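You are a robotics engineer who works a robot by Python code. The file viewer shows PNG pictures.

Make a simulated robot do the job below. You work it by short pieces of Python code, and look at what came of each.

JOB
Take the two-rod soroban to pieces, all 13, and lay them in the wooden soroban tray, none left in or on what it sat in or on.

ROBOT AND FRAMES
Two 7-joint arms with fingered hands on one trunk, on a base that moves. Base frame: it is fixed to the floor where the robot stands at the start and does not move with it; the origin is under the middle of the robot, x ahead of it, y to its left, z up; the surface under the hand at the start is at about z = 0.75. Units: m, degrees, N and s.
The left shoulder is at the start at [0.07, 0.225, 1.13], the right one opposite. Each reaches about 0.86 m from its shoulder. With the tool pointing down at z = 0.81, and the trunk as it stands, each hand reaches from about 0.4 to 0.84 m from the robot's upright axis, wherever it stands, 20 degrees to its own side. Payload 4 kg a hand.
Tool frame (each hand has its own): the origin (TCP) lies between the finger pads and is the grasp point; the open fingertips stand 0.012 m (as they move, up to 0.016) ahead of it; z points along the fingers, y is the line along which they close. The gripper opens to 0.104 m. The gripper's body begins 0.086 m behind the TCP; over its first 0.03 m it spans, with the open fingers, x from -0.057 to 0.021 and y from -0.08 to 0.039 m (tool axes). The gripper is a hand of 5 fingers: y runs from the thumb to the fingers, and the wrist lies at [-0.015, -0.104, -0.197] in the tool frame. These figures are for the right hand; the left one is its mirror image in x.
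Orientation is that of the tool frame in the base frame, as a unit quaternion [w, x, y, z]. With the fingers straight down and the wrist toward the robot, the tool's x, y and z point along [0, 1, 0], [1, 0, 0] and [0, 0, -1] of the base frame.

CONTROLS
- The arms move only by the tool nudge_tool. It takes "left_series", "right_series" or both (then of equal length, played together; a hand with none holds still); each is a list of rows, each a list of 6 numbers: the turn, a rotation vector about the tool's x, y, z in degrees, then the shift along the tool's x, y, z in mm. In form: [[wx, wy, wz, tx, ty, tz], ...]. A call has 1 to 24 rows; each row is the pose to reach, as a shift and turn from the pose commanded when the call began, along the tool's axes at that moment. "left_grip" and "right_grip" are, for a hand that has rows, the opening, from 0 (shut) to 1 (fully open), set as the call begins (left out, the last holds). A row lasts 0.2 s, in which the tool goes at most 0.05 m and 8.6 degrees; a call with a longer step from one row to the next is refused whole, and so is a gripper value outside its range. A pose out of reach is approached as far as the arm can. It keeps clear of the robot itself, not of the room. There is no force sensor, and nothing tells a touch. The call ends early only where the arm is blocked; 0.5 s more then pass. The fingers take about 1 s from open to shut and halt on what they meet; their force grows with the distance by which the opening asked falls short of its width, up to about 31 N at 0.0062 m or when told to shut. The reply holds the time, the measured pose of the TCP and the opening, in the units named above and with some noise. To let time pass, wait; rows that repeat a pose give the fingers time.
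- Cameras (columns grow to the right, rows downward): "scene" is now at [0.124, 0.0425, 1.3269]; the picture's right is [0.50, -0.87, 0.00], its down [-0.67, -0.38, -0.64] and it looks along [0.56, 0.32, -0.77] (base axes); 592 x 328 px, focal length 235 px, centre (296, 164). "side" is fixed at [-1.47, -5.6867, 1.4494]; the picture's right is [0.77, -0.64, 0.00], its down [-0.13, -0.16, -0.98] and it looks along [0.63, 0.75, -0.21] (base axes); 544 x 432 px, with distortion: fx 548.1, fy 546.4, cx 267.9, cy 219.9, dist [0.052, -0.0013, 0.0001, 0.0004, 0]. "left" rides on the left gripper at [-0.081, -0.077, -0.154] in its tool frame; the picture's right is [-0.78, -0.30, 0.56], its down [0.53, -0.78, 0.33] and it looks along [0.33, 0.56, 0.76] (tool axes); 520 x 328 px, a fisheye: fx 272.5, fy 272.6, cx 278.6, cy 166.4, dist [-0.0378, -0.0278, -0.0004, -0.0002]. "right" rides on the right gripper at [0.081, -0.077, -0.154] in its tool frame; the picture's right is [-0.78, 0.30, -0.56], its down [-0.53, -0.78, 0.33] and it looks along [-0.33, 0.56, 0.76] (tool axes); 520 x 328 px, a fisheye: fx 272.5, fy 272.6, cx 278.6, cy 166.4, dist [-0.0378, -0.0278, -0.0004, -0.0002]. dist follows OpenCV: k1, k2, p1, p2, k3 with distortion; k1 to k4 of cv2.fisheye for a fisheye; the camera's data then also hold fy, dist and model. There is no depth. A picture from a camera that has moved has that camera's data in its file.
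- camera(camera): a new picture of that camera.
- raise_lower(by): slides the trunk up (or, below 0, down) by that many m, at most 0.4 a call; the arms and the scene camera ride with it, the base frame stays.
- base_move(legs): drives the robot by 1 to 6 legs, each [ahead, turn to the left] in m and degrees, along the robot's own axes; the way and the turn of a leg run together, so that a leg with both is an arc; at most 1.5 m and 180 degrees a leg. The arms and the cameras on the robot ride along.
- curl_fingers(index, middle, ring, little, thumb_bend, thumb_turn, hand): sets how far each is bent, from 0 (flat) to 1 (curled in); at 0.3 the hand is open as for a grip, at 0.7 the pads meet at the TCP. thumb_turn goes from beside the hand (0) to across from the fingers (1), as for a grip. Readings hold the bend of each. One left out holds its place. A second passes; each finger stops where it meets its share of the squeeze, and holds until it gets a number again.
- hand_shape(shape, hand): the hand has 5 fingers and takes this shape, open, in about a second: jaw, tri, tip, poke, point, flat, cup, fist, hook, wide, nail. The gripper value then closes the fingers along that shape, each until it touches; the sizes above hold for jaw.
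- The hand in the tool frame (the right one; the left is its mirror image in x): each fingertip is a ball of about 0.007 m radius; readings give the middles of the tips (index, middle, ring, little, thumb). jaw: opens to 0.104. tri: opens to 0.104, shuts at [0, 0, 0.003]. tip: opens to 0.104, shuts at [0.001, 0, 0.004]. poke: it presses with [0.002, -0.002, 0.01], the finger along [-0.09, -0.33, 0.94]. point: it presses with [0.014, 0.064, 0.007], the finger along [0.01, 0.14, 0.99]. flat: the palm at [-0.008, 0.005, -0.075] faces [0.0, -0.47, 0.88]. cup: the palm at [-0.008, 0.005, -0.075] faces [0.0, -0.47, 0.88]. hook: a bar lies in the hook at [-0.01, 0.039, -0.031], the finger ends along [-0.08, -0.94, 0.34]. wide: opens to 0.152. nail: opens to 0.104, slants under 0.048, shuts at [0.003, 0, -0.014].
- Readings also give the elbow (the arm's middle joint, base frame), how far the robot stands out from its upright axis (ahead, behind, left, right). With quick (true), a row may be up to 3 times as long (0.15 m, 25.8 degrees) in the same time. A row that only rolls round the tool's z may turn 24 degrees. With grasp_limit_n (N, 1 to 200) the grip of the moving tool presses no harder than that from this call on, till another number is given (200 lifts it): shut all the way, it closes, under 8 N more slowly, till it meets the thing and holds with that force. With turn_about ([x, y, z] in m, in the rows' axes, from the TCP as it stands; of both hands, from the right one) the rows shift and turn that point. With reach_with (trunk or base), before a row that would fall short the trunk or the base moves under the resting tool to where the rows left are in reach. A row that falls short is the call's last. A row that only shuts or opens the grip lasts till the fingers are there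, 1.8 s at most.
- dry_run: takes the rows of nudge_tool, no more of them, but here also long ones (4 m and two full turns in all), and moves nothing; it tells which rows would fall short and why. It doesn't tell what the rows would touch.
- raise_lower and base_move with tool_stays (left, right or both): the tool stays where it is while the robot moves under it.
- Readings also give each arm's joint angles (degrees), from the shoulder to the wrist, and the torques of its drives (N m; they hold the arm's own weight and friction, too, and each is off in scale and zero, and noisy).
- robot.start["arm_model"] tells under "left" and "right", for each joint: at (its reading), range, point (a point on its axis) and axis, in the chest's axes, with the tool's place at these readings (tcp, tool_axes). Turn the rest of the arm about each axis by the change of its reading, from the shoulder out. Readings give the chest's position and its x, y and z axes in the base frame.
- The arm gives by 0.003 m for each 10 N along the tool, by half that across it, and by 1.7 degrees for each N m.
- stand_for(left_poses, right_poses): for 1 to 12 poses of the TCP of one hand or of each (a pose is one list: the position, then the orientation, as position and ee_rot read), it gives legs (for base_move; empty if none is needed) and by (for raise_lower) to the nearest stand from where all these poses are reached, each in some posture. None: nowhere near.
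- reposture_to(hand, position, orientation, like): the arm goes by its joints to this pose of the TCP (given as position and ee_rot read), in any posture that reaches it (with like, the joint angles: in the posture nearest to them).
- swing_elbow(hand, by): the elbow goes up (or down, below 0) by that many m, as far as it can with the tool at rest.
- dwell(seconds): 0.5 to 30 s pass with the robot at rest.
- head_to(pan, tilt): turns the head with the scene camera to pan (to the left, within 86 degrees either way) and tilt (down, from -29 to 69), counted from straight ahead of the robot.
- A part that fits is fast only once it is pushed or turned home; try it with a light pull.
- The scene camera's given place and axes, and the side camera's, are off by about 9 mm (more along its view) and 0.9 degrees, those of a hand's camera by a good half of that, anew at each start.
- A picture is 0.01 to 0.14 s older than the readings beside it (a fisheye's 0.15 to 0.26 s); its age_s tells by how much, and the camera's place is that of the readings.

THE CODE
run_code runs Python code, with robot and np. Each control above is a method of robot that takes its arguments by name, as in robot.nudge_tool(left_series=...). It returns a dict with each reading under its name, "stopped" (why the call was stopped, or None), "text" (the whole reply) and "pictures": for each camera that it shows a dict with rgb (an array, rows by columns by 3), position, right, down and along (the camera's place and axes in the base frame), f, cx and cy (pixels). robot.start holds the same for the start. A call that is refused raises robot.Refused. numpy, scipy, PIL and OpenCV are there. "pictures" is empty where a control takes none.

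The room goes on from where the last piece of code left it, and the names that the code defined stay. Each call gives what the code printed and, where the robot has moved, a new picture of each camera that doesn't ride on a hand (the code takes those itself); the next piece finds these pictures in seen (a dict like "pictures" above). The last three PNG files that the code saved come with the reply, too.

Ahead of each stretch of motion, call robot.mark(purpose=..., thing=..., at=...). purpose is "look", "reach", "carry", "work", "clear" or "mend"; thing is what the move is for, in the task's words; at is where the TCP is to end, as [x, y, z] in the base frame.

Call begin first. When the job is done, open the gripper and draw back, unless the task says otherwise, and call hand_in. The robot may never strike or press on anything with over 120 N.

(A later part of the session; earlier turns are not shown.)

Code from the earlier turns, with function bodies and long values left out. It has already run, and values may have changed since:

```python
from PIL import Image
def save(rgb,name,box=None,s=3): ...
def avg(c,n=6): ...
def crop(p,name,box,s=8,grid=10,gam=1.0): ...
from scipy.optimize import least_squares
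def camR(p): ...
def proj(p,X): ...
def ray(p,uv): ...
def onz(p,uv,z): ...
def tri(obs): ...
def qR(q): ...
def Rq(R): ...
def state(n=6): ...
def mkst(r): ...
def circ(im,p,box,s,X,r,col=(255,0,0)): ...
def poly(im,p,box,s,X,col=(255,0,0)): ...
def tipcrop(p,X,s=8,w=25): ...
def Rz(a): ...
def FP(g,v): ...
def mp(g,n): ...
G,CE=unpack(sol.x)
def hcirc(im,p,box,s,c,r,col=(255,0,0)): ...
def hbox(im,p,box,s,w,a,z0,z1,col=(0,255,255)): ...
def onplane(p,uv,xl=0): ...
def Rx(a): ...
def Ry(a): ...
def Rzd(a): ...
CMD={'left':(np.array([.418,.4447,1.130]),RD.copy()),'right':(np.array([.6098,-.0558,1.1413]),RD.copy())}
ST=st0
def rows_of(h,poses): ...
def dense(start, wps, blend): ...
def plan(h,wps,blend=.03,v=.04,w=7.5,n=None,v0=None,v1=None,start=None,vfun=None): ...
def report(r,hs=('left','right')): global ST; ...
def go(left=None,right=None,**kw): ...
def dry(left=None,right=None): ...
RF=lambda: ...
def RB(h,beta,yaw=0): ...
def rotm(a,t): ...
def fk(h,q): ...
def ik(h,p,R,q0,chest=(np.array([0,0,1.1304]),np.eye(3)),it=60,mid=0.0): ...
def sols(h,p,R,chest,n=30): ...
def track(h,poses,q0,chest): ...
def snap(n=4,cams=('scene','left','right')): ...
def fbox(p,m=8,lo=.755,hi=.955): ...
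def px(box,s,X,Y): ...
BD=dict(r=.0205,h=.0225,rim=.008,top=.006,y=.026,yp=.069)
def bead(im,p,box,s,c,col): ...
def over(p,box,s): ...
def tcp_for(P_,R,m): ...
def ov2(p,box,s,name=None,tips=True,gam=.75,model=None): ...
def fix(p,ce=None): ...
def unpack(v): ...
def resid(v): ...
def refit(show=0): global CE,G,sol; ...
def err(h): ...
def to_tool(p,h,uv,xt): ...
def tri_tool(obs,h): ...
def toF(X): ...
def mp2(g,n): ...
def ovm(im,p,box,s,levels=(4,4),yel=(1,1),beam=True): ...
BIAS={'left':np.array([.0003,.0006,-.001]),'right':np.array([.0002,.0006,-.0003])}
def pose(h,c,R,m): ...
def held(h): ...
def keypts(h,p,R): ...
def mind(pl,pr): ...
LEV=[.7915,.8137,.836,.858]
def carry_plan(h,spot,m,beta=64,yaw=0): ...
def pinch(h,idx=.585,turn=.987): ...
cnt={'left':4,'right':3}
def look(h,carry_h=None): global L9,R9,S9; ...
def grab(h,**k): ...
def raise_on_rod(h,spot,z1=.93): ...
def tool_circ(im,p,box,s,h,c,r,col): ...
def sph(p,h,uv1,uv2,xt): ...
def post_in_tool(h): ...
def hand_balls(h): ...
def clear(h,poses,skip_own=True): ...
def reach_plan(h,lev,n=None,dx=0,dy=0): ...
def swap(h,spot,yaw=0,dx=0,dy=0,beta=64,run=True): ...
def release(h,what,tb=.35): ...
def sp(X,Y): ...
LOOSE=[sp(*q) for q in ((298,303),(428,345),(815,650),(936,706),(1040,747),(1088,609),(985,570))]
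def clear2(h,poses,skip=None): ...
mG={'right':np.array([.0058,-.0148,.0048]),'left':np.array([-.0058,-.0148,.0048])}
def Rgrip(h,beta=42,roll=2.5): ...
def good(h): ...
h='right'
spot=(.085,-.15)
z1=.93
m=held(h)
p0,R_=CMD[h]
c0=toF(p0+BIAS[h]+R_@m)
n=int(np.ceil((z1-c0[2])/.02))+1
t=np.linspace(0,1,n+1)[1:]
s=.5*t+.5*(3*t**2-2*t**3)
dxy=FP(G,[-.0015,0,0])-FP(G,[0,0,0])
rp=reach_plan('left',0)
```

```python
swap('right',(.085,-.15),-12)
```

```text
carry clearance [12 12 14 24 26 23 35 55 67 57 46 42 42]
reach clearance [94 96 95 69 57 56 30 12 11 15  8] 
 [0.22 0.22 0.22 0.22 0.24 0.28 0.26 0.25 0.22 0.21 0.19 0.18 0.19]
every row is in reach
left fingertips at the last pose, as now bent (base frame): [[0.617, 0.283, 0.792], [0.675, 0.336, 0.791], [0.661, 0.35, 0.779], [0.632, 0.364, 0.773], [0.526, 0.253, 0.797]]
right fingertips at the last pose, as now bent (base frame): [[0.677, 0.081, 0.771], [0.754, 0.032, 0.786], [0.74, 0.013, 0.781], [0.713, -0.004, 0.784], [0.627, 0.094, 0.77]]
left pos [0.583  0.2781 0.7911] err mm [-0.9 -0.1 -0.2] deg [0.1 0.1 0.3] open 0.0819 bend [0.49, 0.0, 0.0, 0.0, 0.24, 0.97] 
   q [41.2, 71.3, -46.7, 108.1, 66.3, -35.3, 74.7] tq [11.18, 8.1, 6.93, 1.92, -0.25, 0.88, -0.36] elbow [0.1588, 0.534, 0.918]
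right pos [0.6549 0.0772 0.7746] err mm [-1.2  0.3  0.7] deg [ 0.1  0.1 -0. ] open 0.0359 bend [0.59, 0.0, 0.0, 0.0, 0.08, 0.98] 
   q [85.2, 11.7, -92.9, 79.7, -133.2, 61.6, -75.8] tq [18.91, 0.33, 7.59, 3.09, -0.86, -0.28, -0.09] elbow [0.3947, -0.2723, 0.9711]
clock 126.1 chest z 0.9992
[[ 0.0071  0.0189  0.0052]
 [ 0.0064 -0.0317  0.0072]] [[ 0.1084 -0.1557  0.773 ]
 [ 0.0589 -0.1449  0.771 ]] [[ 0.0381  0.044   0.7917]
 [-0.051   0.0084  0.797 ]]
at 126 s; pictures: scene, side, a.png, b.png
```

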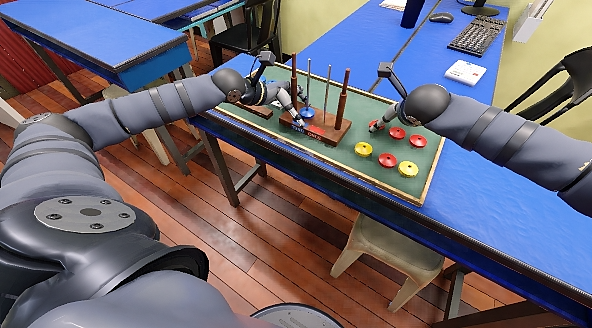

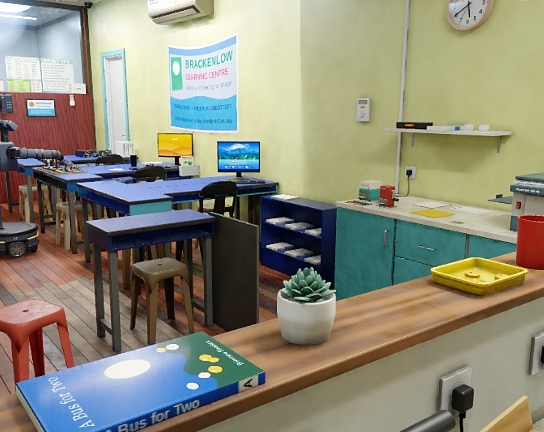

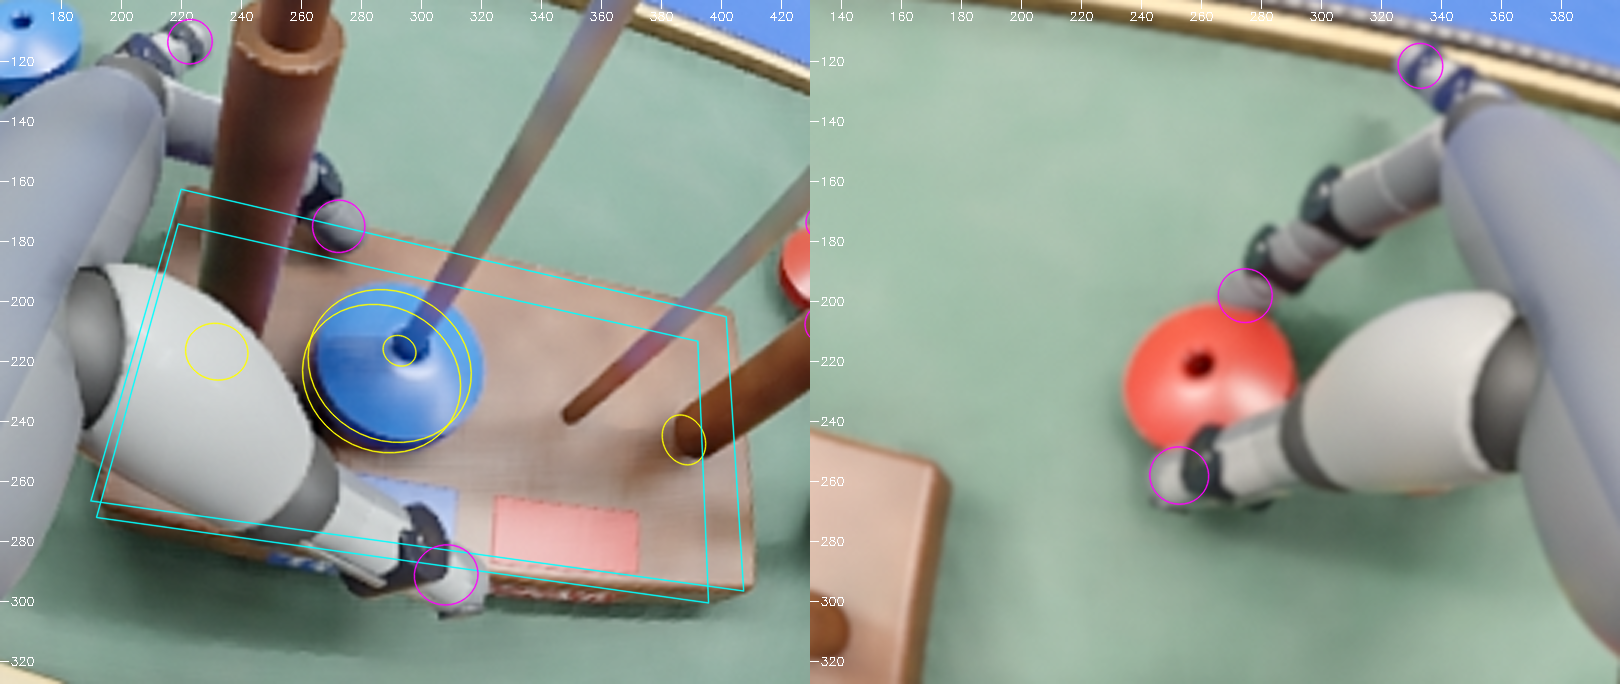

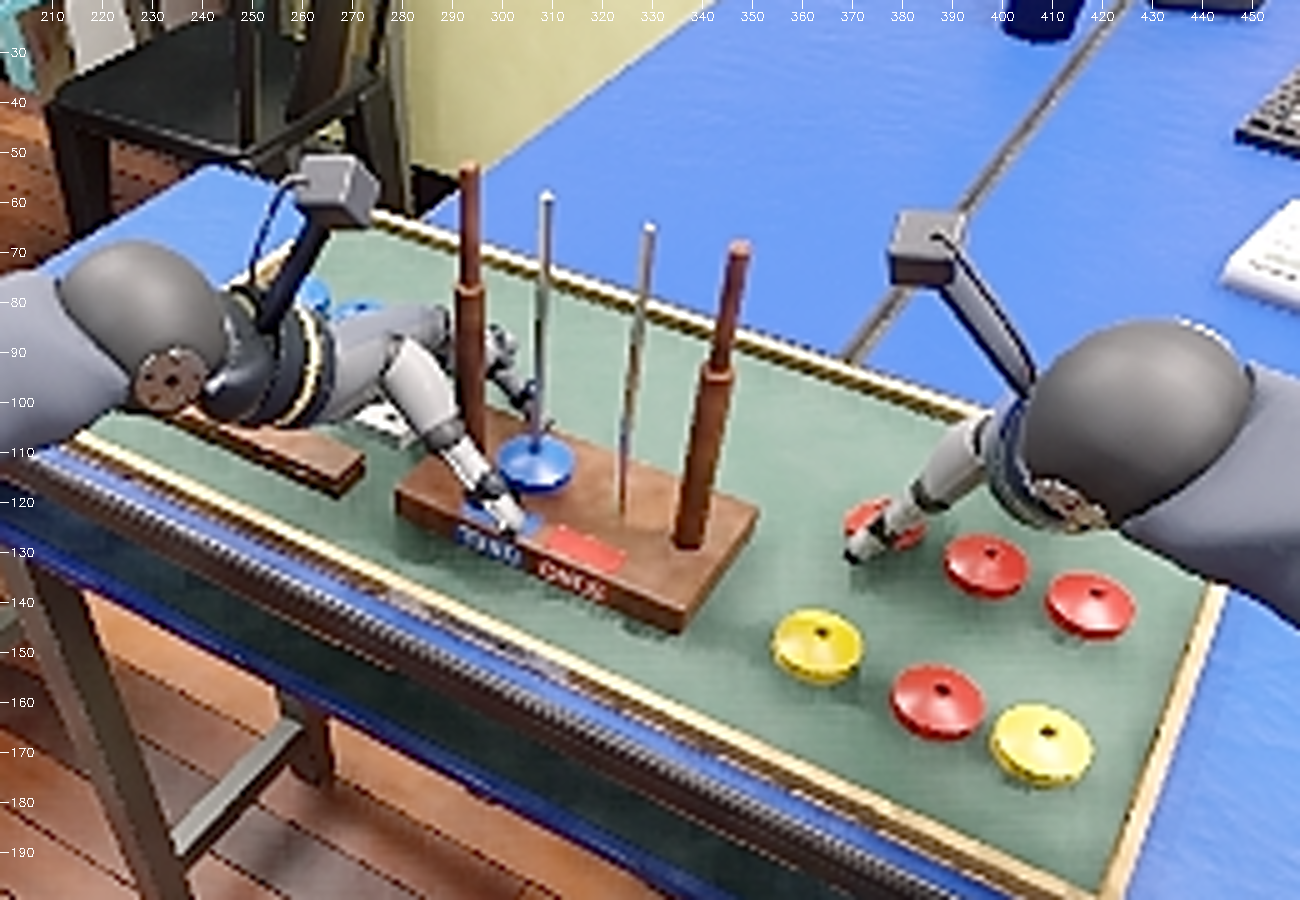

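```python
release('right','red bead',.36)
S9,L9,R9=snap(3)
mod=lambda *a:ovm(*a,levels=(1,0),yel=(0,0),beam=False)
a=ov2(L9,(230,150,350,320),6,model=mod);b=ov2(L9,(230,150,350,320),6,tips=False)
Image.fromarray(np.hstack([a,b])).save('a.png')
print(ST['left_position'],CMD['left'][0],toF(ST['left_tips'][[0,4]]))
```

```text
right pos [0.6567 0.0777 0.7743] err mm [0.6 0.8 0.4] deg [ 0.4 -0.1 -0. ] open 0.0733 bend [0.5, 0.0, 0.0, 0.0, 0.33, 0.98] 
   q [85.2, 11.7, -92.8, 79.8, -133.2, 61.7, -75.8] tq [17.89, -0.58, 7.46, 2.97, -0.94, -0.25, -0.17] elbow [0.3955, -0.2755, 0.9715]
clock 127.1 chest z 0.9992
[[ 0.0062  0.0332  0.0046]
 [ 0.0041 -0.0549  0.0028]]
[0.583  0.2783 0.7912] [0.5839 0.2782 0.7913] [[ 0.0381  0.0442  0.7918]
 [-0.051   0.0086  0.7971]]
at 127 s; pictures: scene, side, a.png
```

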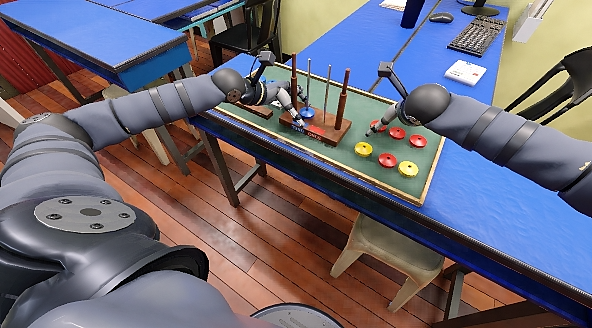

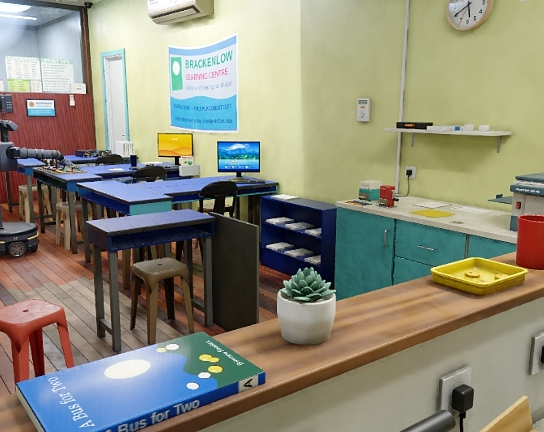

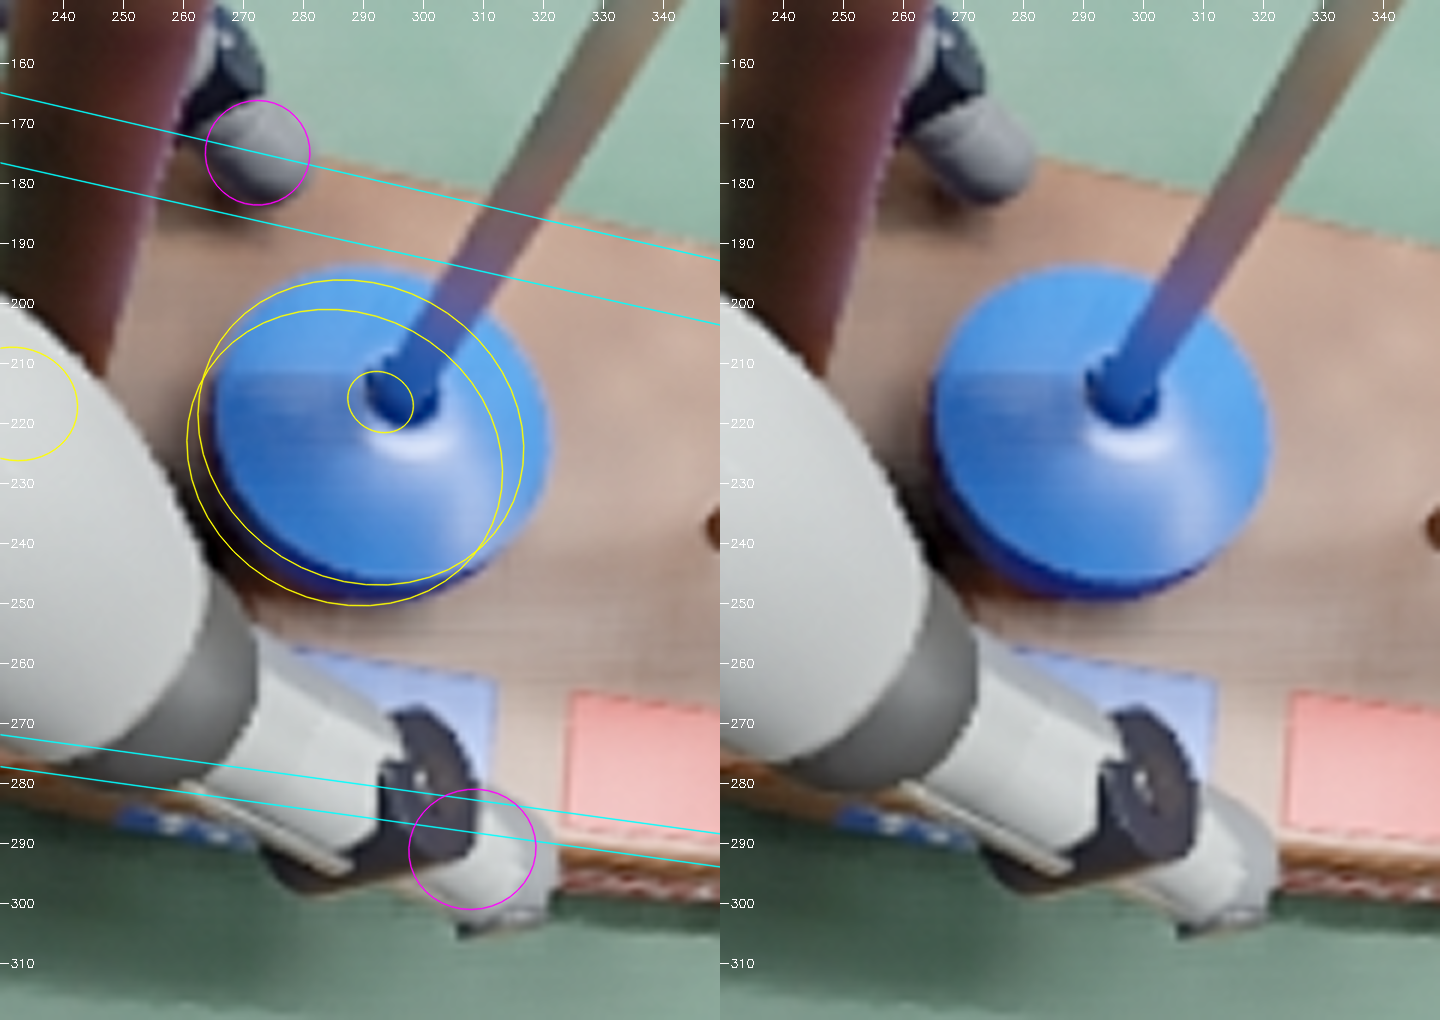

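```python
a=ov2(L9,(150,0,520,328),4,'a.png',model=mod)
b=ov2(R9,(0,100,220,328),5,'b.png',model=mod)
c=ov2(S9,(270,40,360,150),10,'c.png',model=mod)
```

```text
at 127 s; pictures: a.png, b.png, c.png
```

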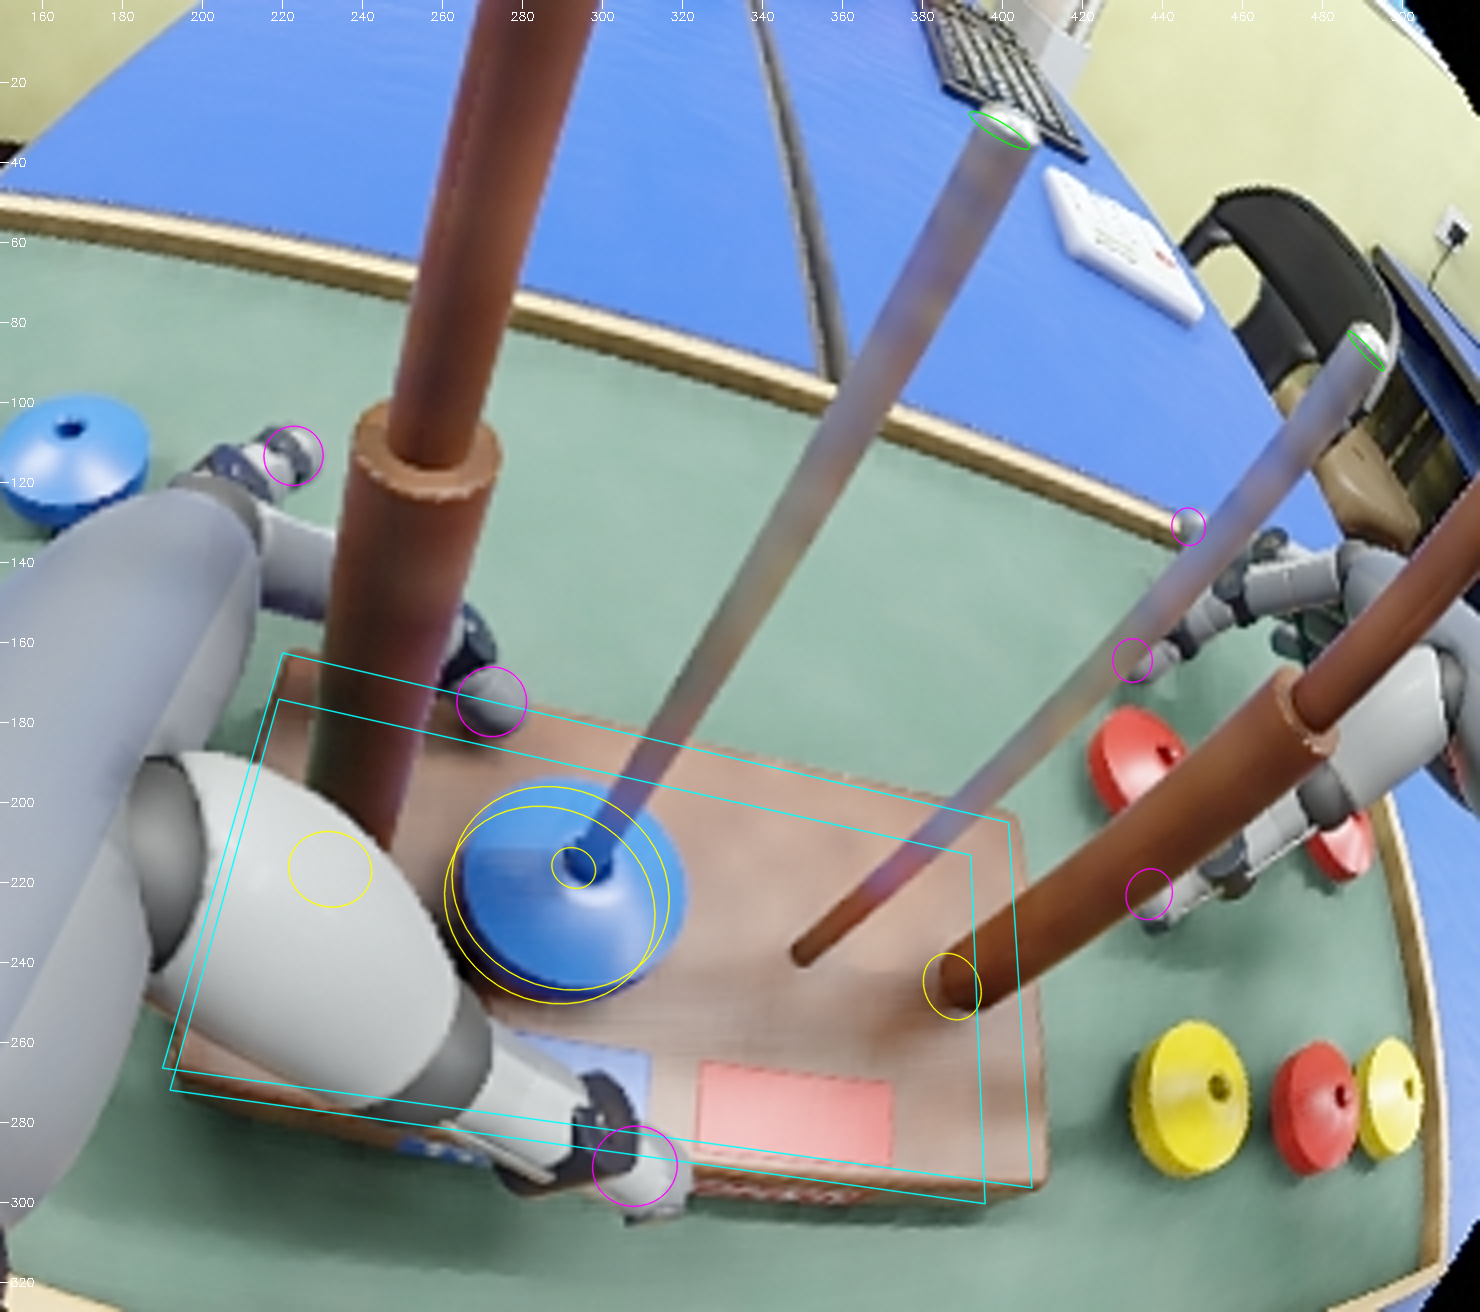

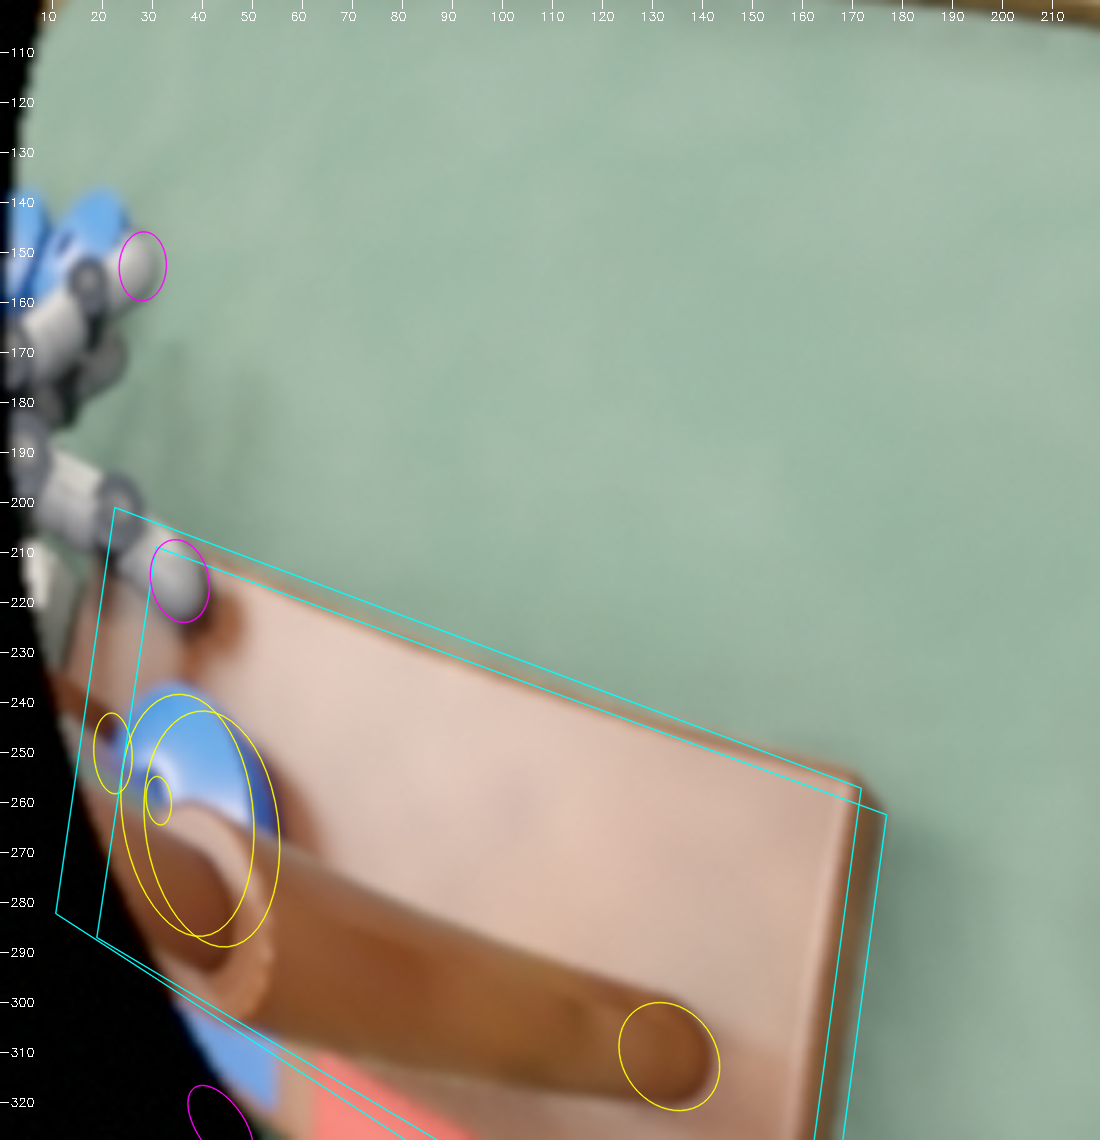

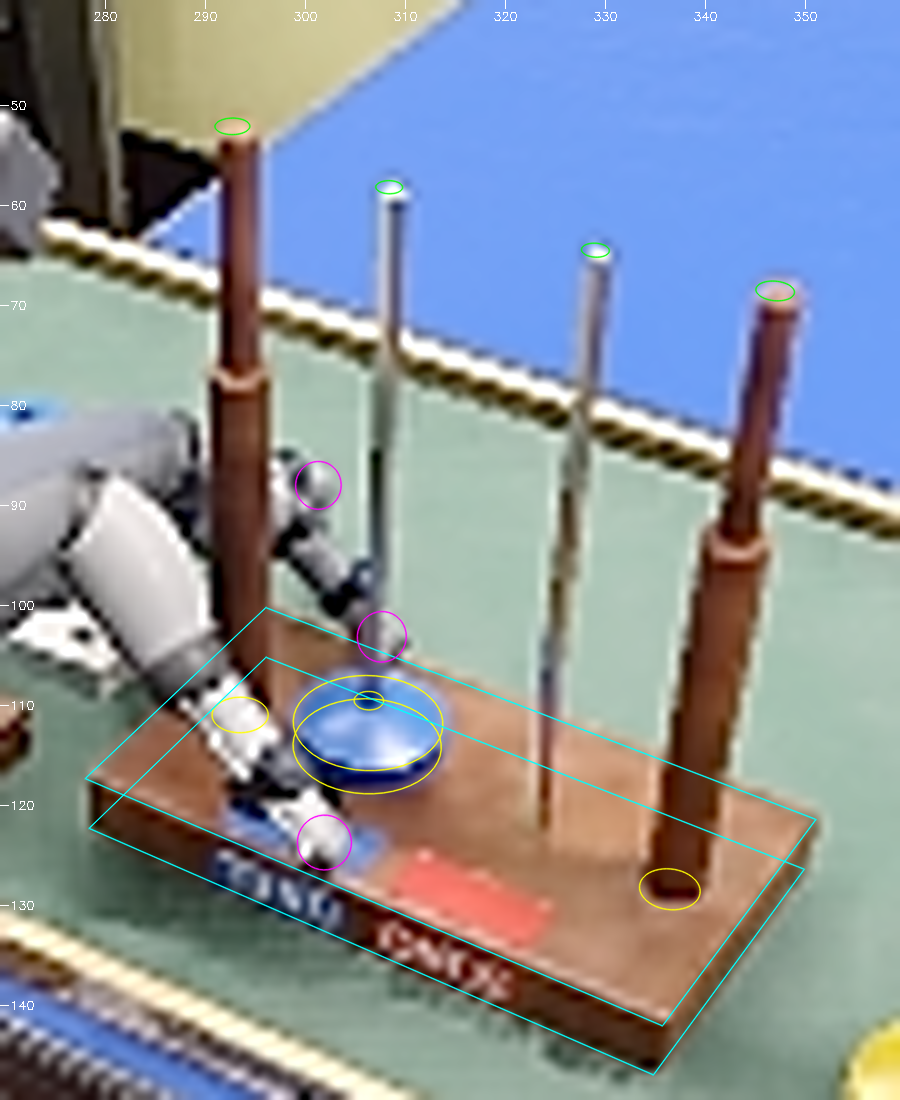

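```python
X0=np.array([0,.026,G['zb']+.01125])
obs=[(L9,(2.8,-2.2)),(R9,(-.7,-2.3)),(S9,(.6,-.7))]
def rs(d):
    return np.concatenate([np.ravel(proj(fix(p),FP(G,X0+d))-proj(fix(p),FP(G,X0)))-o for p,o in obs])
s=least_squares(rs,np.zeros(3),x_scale=.001,diff_step=None);print(s.x*1000,s.fun, X0+s.x)
m=mG['left'];print(toF(ST['left_position']+ST['left_R']@m))
d=FP(G,X0+s.x)-(ST['left_position']+ST['left_R']@m);print('tool offset mm',ST['left_R'].T@d*1000,d*1000)
```

```text
[ 1.3176 -1.2115  2.5709] [-0.1334 -0.4445  0.0923  0.5229  0.0553 -0.1558] [0.0013 0.0248 0.7931]
[-0.0011  0.0254  0.7926]
tool offset mm [-1.4704  1.9672  0.7524] [ 2.4147 -0.721   0.4971]
at 127 s; pictures: none, as the robot has not moved
```

```python
grab('left',idx=.63,turn=.974)
print(good('left'),ST['left_opening'])
look('left')
```

```text
left pos [0.5842 0.2796 0.7909] err mm [ 0.3  1.4 -0.4] deg [0.1 0.1 0.3] open 0.0364 bend [0.63, 0.0, 0.0, 0.0, 0.06, 1.0] 
   q [41.2, 71.3, -46.7, 108.0, 66.4, -35.3, 74.6] tq [11.43, 6.93, 6.55, 3.27, 0.08, 0.85, -0.28] elbow [0.1588, 0.534, 0.918]
clock 128.4 chest z 0.9992
[[-0.0073  0.0148  0.0043]
 [-0.0033 -0.0351  0.0062]] [[ 0.0233  0.0367  0.7928]
 [-0.0228  0.0173  0.7908]]
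True 0.0364
at 128 s; pictures: scene, side, a.png, b.png
```

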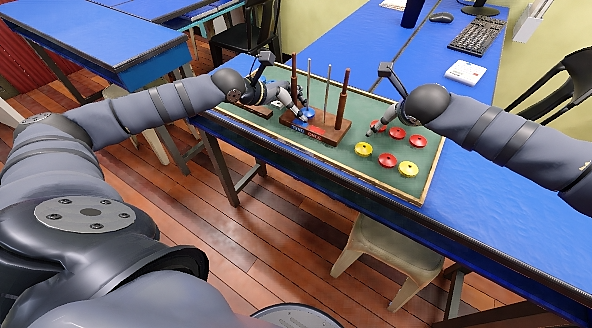

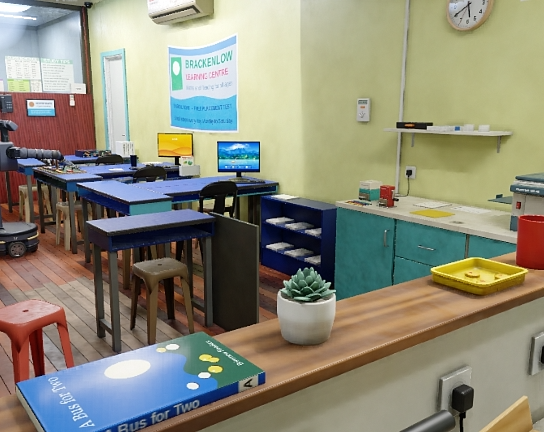

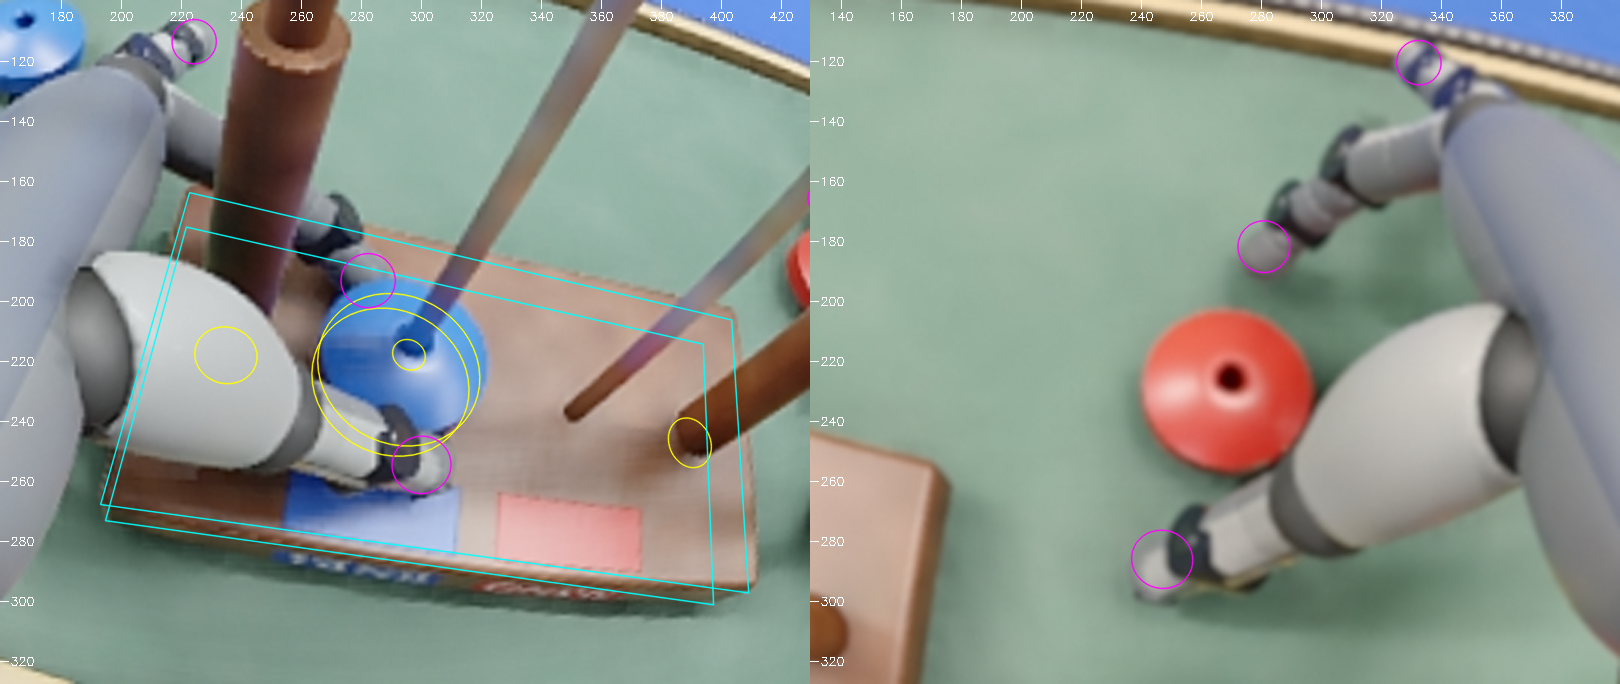

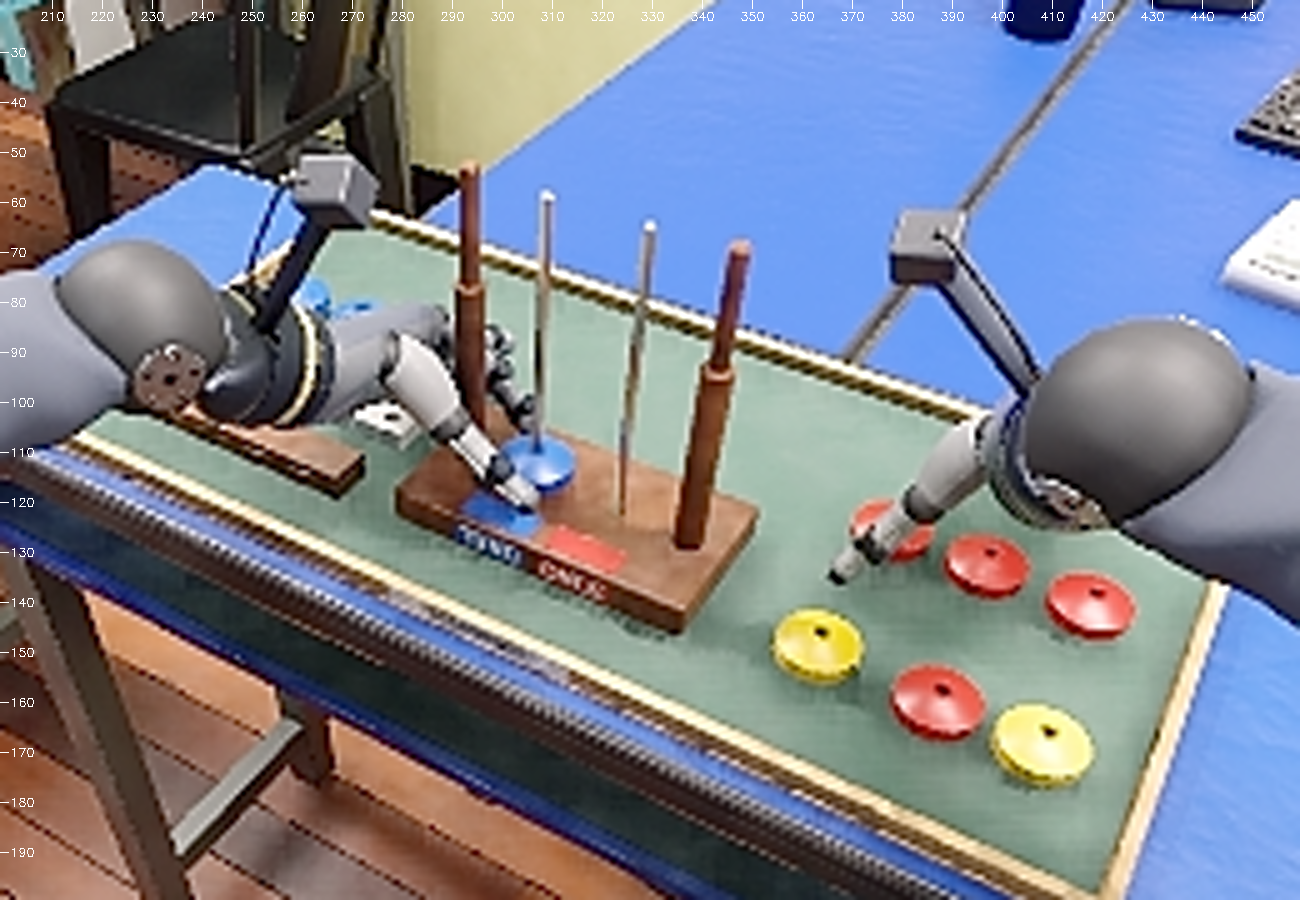

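```python
h='left';spot=(.165,.115);z1=.93
m=held(h);p0,R_=CMD[h];c0=toF(p0+BIAS[h]+R_@m)
n=int(np.ceil((z1-c0[2])/.02))+1;t=np.linspace(0,1,n+1)[1:];s=.5*t+.5*(3*t**2-2*t**3)
dxy=FP(G,[.001,-.0005,0])-FP(G,[0,0,0])
PL=[(p0+dxy*f+[0,0,(z1-c0[2])*f],R_) for f in s]
pr,Rr=CMD['right']
PR=plan('right',[(pr+[0,0,.06],Rr),(pr+[-.08,-.13,.17],Rr)],blend=[.03],v=.045,v0=.01,v1=.008,n=len(PL))
print(len(PL),len(PR),clear2('right',PR),clear('left',PL))
r=dry(left=PL,right=PR)
if 'every row' in r['text'] and len(PL)==len(PR):
    robot.mark(purpose="carry",thing="blue bead to the soroban tray, the other hand drawing clear",at=list(map(float,FP(G,[spot[0],spot[1],.775]))))
    go(left=PL,right=PR);print(ST[h+'_fingertips'][[0,4]],toF(ST[h+'_tips'][[0,4]]))
    look('left')
```

```text
8 8 [[ 10  30  60  91 117 140 158 169]
 [ 48  49  69 107 148 184 212 230]
 [ 29  36  47  68  91 114 132 143]] [ 8  7  7  7 11 10 10 14]
every row is in reach
left fingertips at the last pose, as now bent (base frame): [[0.602, 0.276, 0.932], [0.676, 0.335, 0.93], [0.662, 0.35, 0.917], [0.633, 0.364, 0.911], [0.554, 0.259, 0.93]]
right fingertips at the last pose, as now bent (base frame): [[0.61, -0.055, 0.943], [0.674, -0.098, 0.956], [0.66, -0.117, 0.951], [0.633, -0.134, 0.954], [0.524, -0.034, 0.943]]
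left pos [0.5857 0.2769 0.9317] err mm [ 0.8 -0.8  1.6] deg [0.1 0.  0.2] open 0.0379 bend [0.64, 0.0, 0.0, 0.0, 0.33, 0.99] 
   q [57.2, 69.6, -39.3, 109.0, 76.8, -56.7, 73.5] tq [11.62, 5.6, 6.48, 2.13, 0.1, 1.01, -0.16] elbow [0.182, 0.5308, 0.9438]
right pos [ 0.5774 -0.0542  0.9458] err mm [ 1.3 -1.1  1.9] deg [ 0.3 -0.1 -0.1] open 0.073 bend [0.5, 0.0, 0.0, 0.0, 0.33, 0.97] 
   q [100.8, 37.0, -82.0, 107.8, -114.3, 76.5, -82.4] tq [15.3, -0.25, 7.96, 1.43, -0.83, -0.38, -0.14] elbow [0.3385, -0.4057, 1.0548]
clock 130.4 chest z 0.9992
[[-0.0052  0.0146  0.0039]
 [-0.0083 -0.0367  0.0053]] [[ 0.024   0.0355  0.9323]
 [-0.0214  0.0117  0.9359]]
at 130 s; pictures: scene, side, a.png, b.png
```

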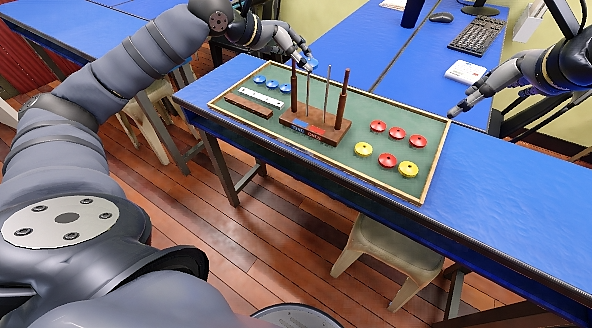

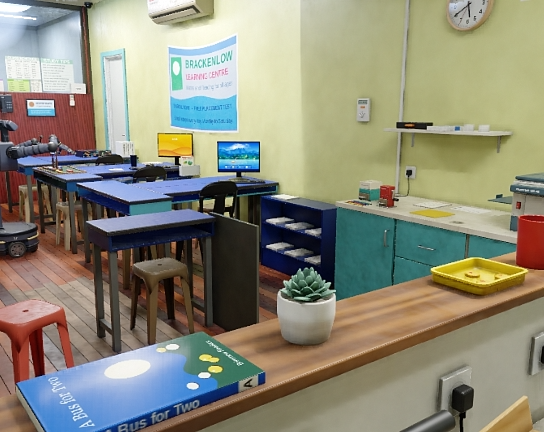

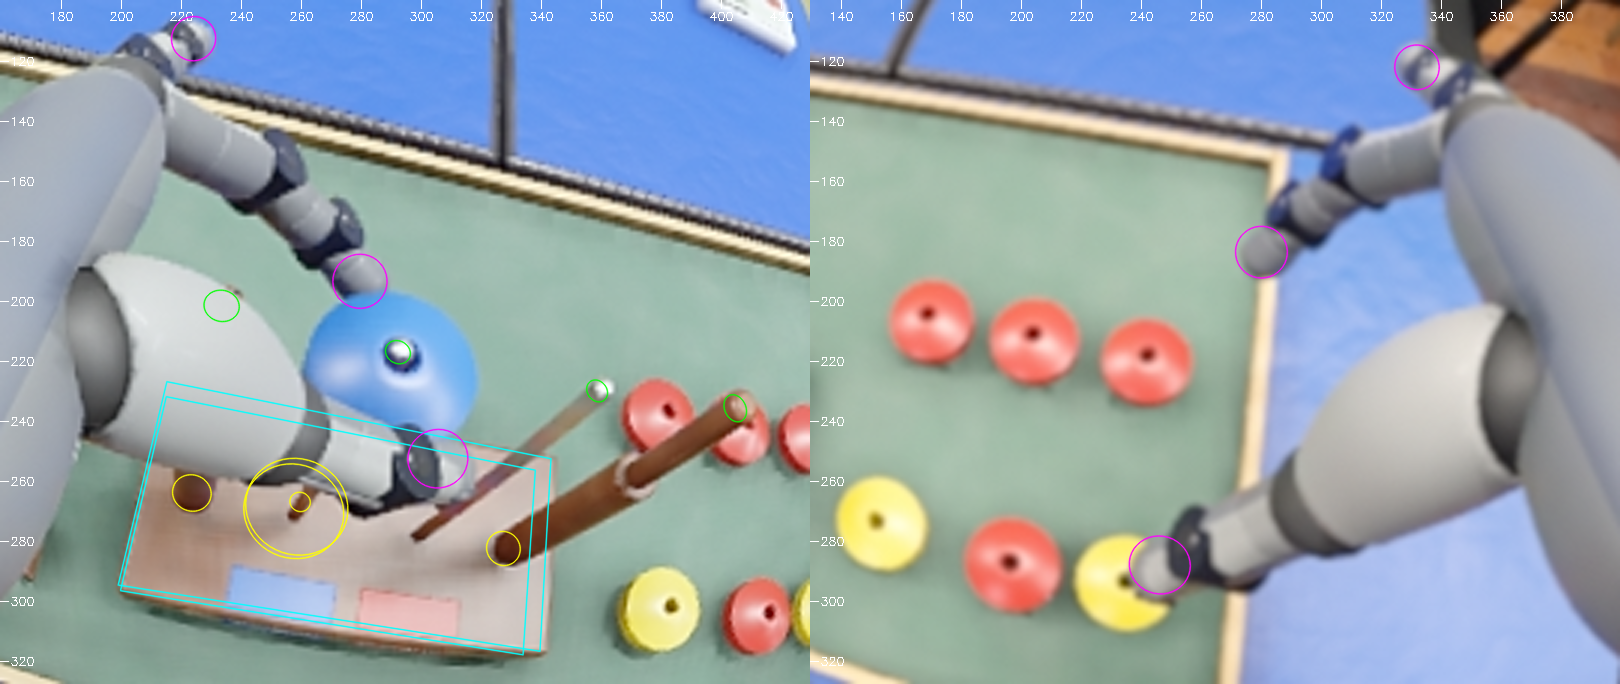

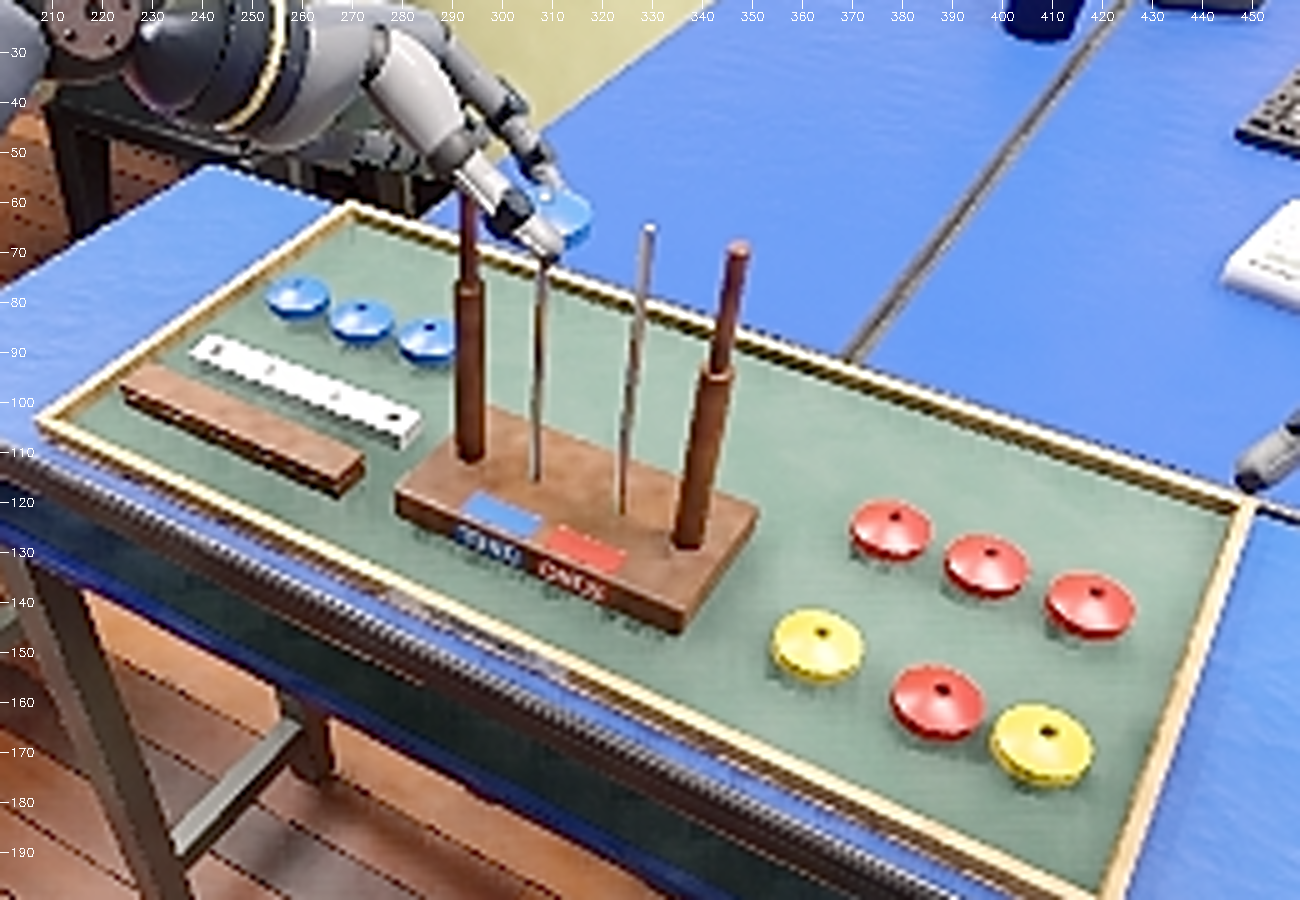

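```python
def rimclear(h,poses):
    B=hand_balls(h);out=[]
    for p,R in poses:
        X=toF(p+B[:,:3]@R.T+BIAS[h]);lo=np.array([.205,-.32,.75]);hi=np.array([.22,.32,.772])
        out.append((np.linalg.norm(X-np.clip(X,lo,hi),axis=1)-B[:,3]).min())
    return np.round(np.array(out)*1000).astype(int)
for spot,yaw in [((.165,.115),22),((.15,.10),22),((.14,.095),15),((.155,.11),22)]:
    P_=carry_plan('left',spot,held('left'),64,yaw)
    print(spot,yaw,clear2('left',P_)[:,-4:].tolist(),rimclear('left',P_)[-4:],clear('left',P_))
    print(dry(left=P_)['text'][:40])
```

```text
(0.165, 0.115) 22 [[51, 26, 10, 3], [94, 87, 84, 83], [57, 44, 36, 32]] [43 21 10  3] [16 16 17 27 32 36 55 80 96 86 72 66 64 64]
every row is in reach
left fingertips at the last pose, as now bent (base frame): [[0.771, 0.356, 0.772], [0.849, 0.41, 0.785], [0.834, 0.428, 0.78], [0.805, 0.444, 0.783], [0.723, 0.337, 0.771]]
every row is in reach
left fingertips at
(0.15, 0.1) 22 [[49, 25, 10, 3], [79, 71, 67, 66], [59, 46, 37, 33]] [48 25 10  3] [16 16 17 27 32 34 49 71 84 71 54 47 46 46]
every row is in reach
left fingertips at the last pose, as now bent (base frame): [[0.755, 0.342, 0.772], [0.833, 0.396, 0.785], [0.818, 0.414, 0.78], [0.79, 0.43, 0.783], [0.707, 0.323, 0.771]]
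every row is in reach
left fingertips at
(0.14, 0.095) 15 [[57, 29, 11, 3], [71, 63, 57, 56], [61, 46, 36, 31]] [55 29 11  3] [16 16 17 26 32 33 52 70 82 62 50 46 46]
every row is in reach
left fingertips at the last pose, as now bent (base frame): [[0.746, 0.335, 0.772], [0.83, 0.378, 0.785], [0.817, 0.398, 0.78], [0.791, 0.418, 0.783], [0.695, 0.322, 0.771]]
every row is in reach
left fingertips at
(0.155, 0.11) 22 [[50, 25, 10, 3], [84, 77, 73, 72], [55, 41, 33, 29]] [46 26 10  3] [16 16 17 27 32 35 51 74 89 79 64 58 56 56]
every row is in reach
left fingertips at the last pose, as now bent (base frame): [[0.761, 0.352, 0.772], [0.839, 0.405, 0.786], [0.824, 0.424, 0.78], [0.795, 0.44, 0.783], [0.712, 0.333, 0.771]]
every row is in reach
left fingertips at
at 130 s; pictures: scene, side
```

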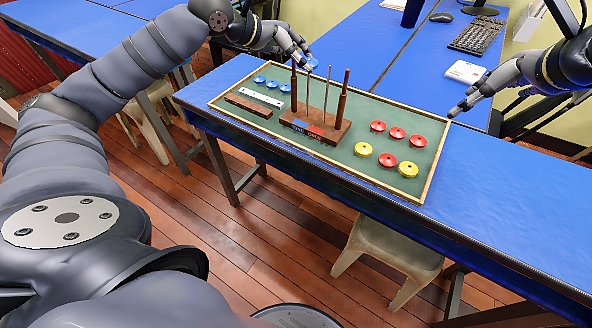

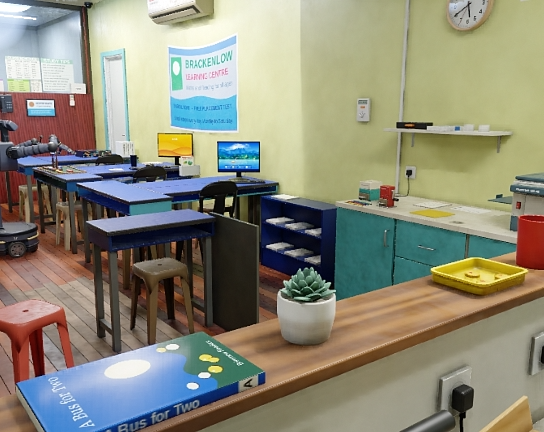

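```python
print(cnt)
swap('left',(.14,.10),18)
look('left')
```

```text
{'left': 1, 'right': 0}
carry clearance [16 16 17 26 32 33 52 70 83 63 51 47 47]
every row is in reach
left fingertips at the last pose, as now bent (base frame): [[0.746, 0.341, 0.772], [0.827, 0.389, 0.785], [0.814, 0.408, 0.78], [0.786, 0.426, 0.783], [0.696, 0.325, 0.771]]
left pos [0.7298 0.345  0.7733] err mm [0.5 0.7 0.1] deg [-0.2 -0.3 -0.1] open 0.0384 bend [0.64, 0.0, 0.0, 0.0, 0.1, 1.0] 
   q [64.0, 44.6, -50.0, 62.2, 69.3, -55.1, 31.4] tq [16.95, 3.52, 5.42, 2.78, 0.0, 0.84, -0.22] elbow [0.2949, 0.4451, 0.9034]
clock 133.4 chest z 0.9991
[[-0.0055  0.0148  0.0036]
 [-0.0075 -0.0394  0.0065]] [[0.1643 0.1096 0.7726]
 [0.1136 0.09   0.7706]] [[ 0.0516 -0.2952  0.9443]
 [-0.0351 -0.2793  0.945 ]]
at 133 s; pictures: scene, side, a.png, b.png
```

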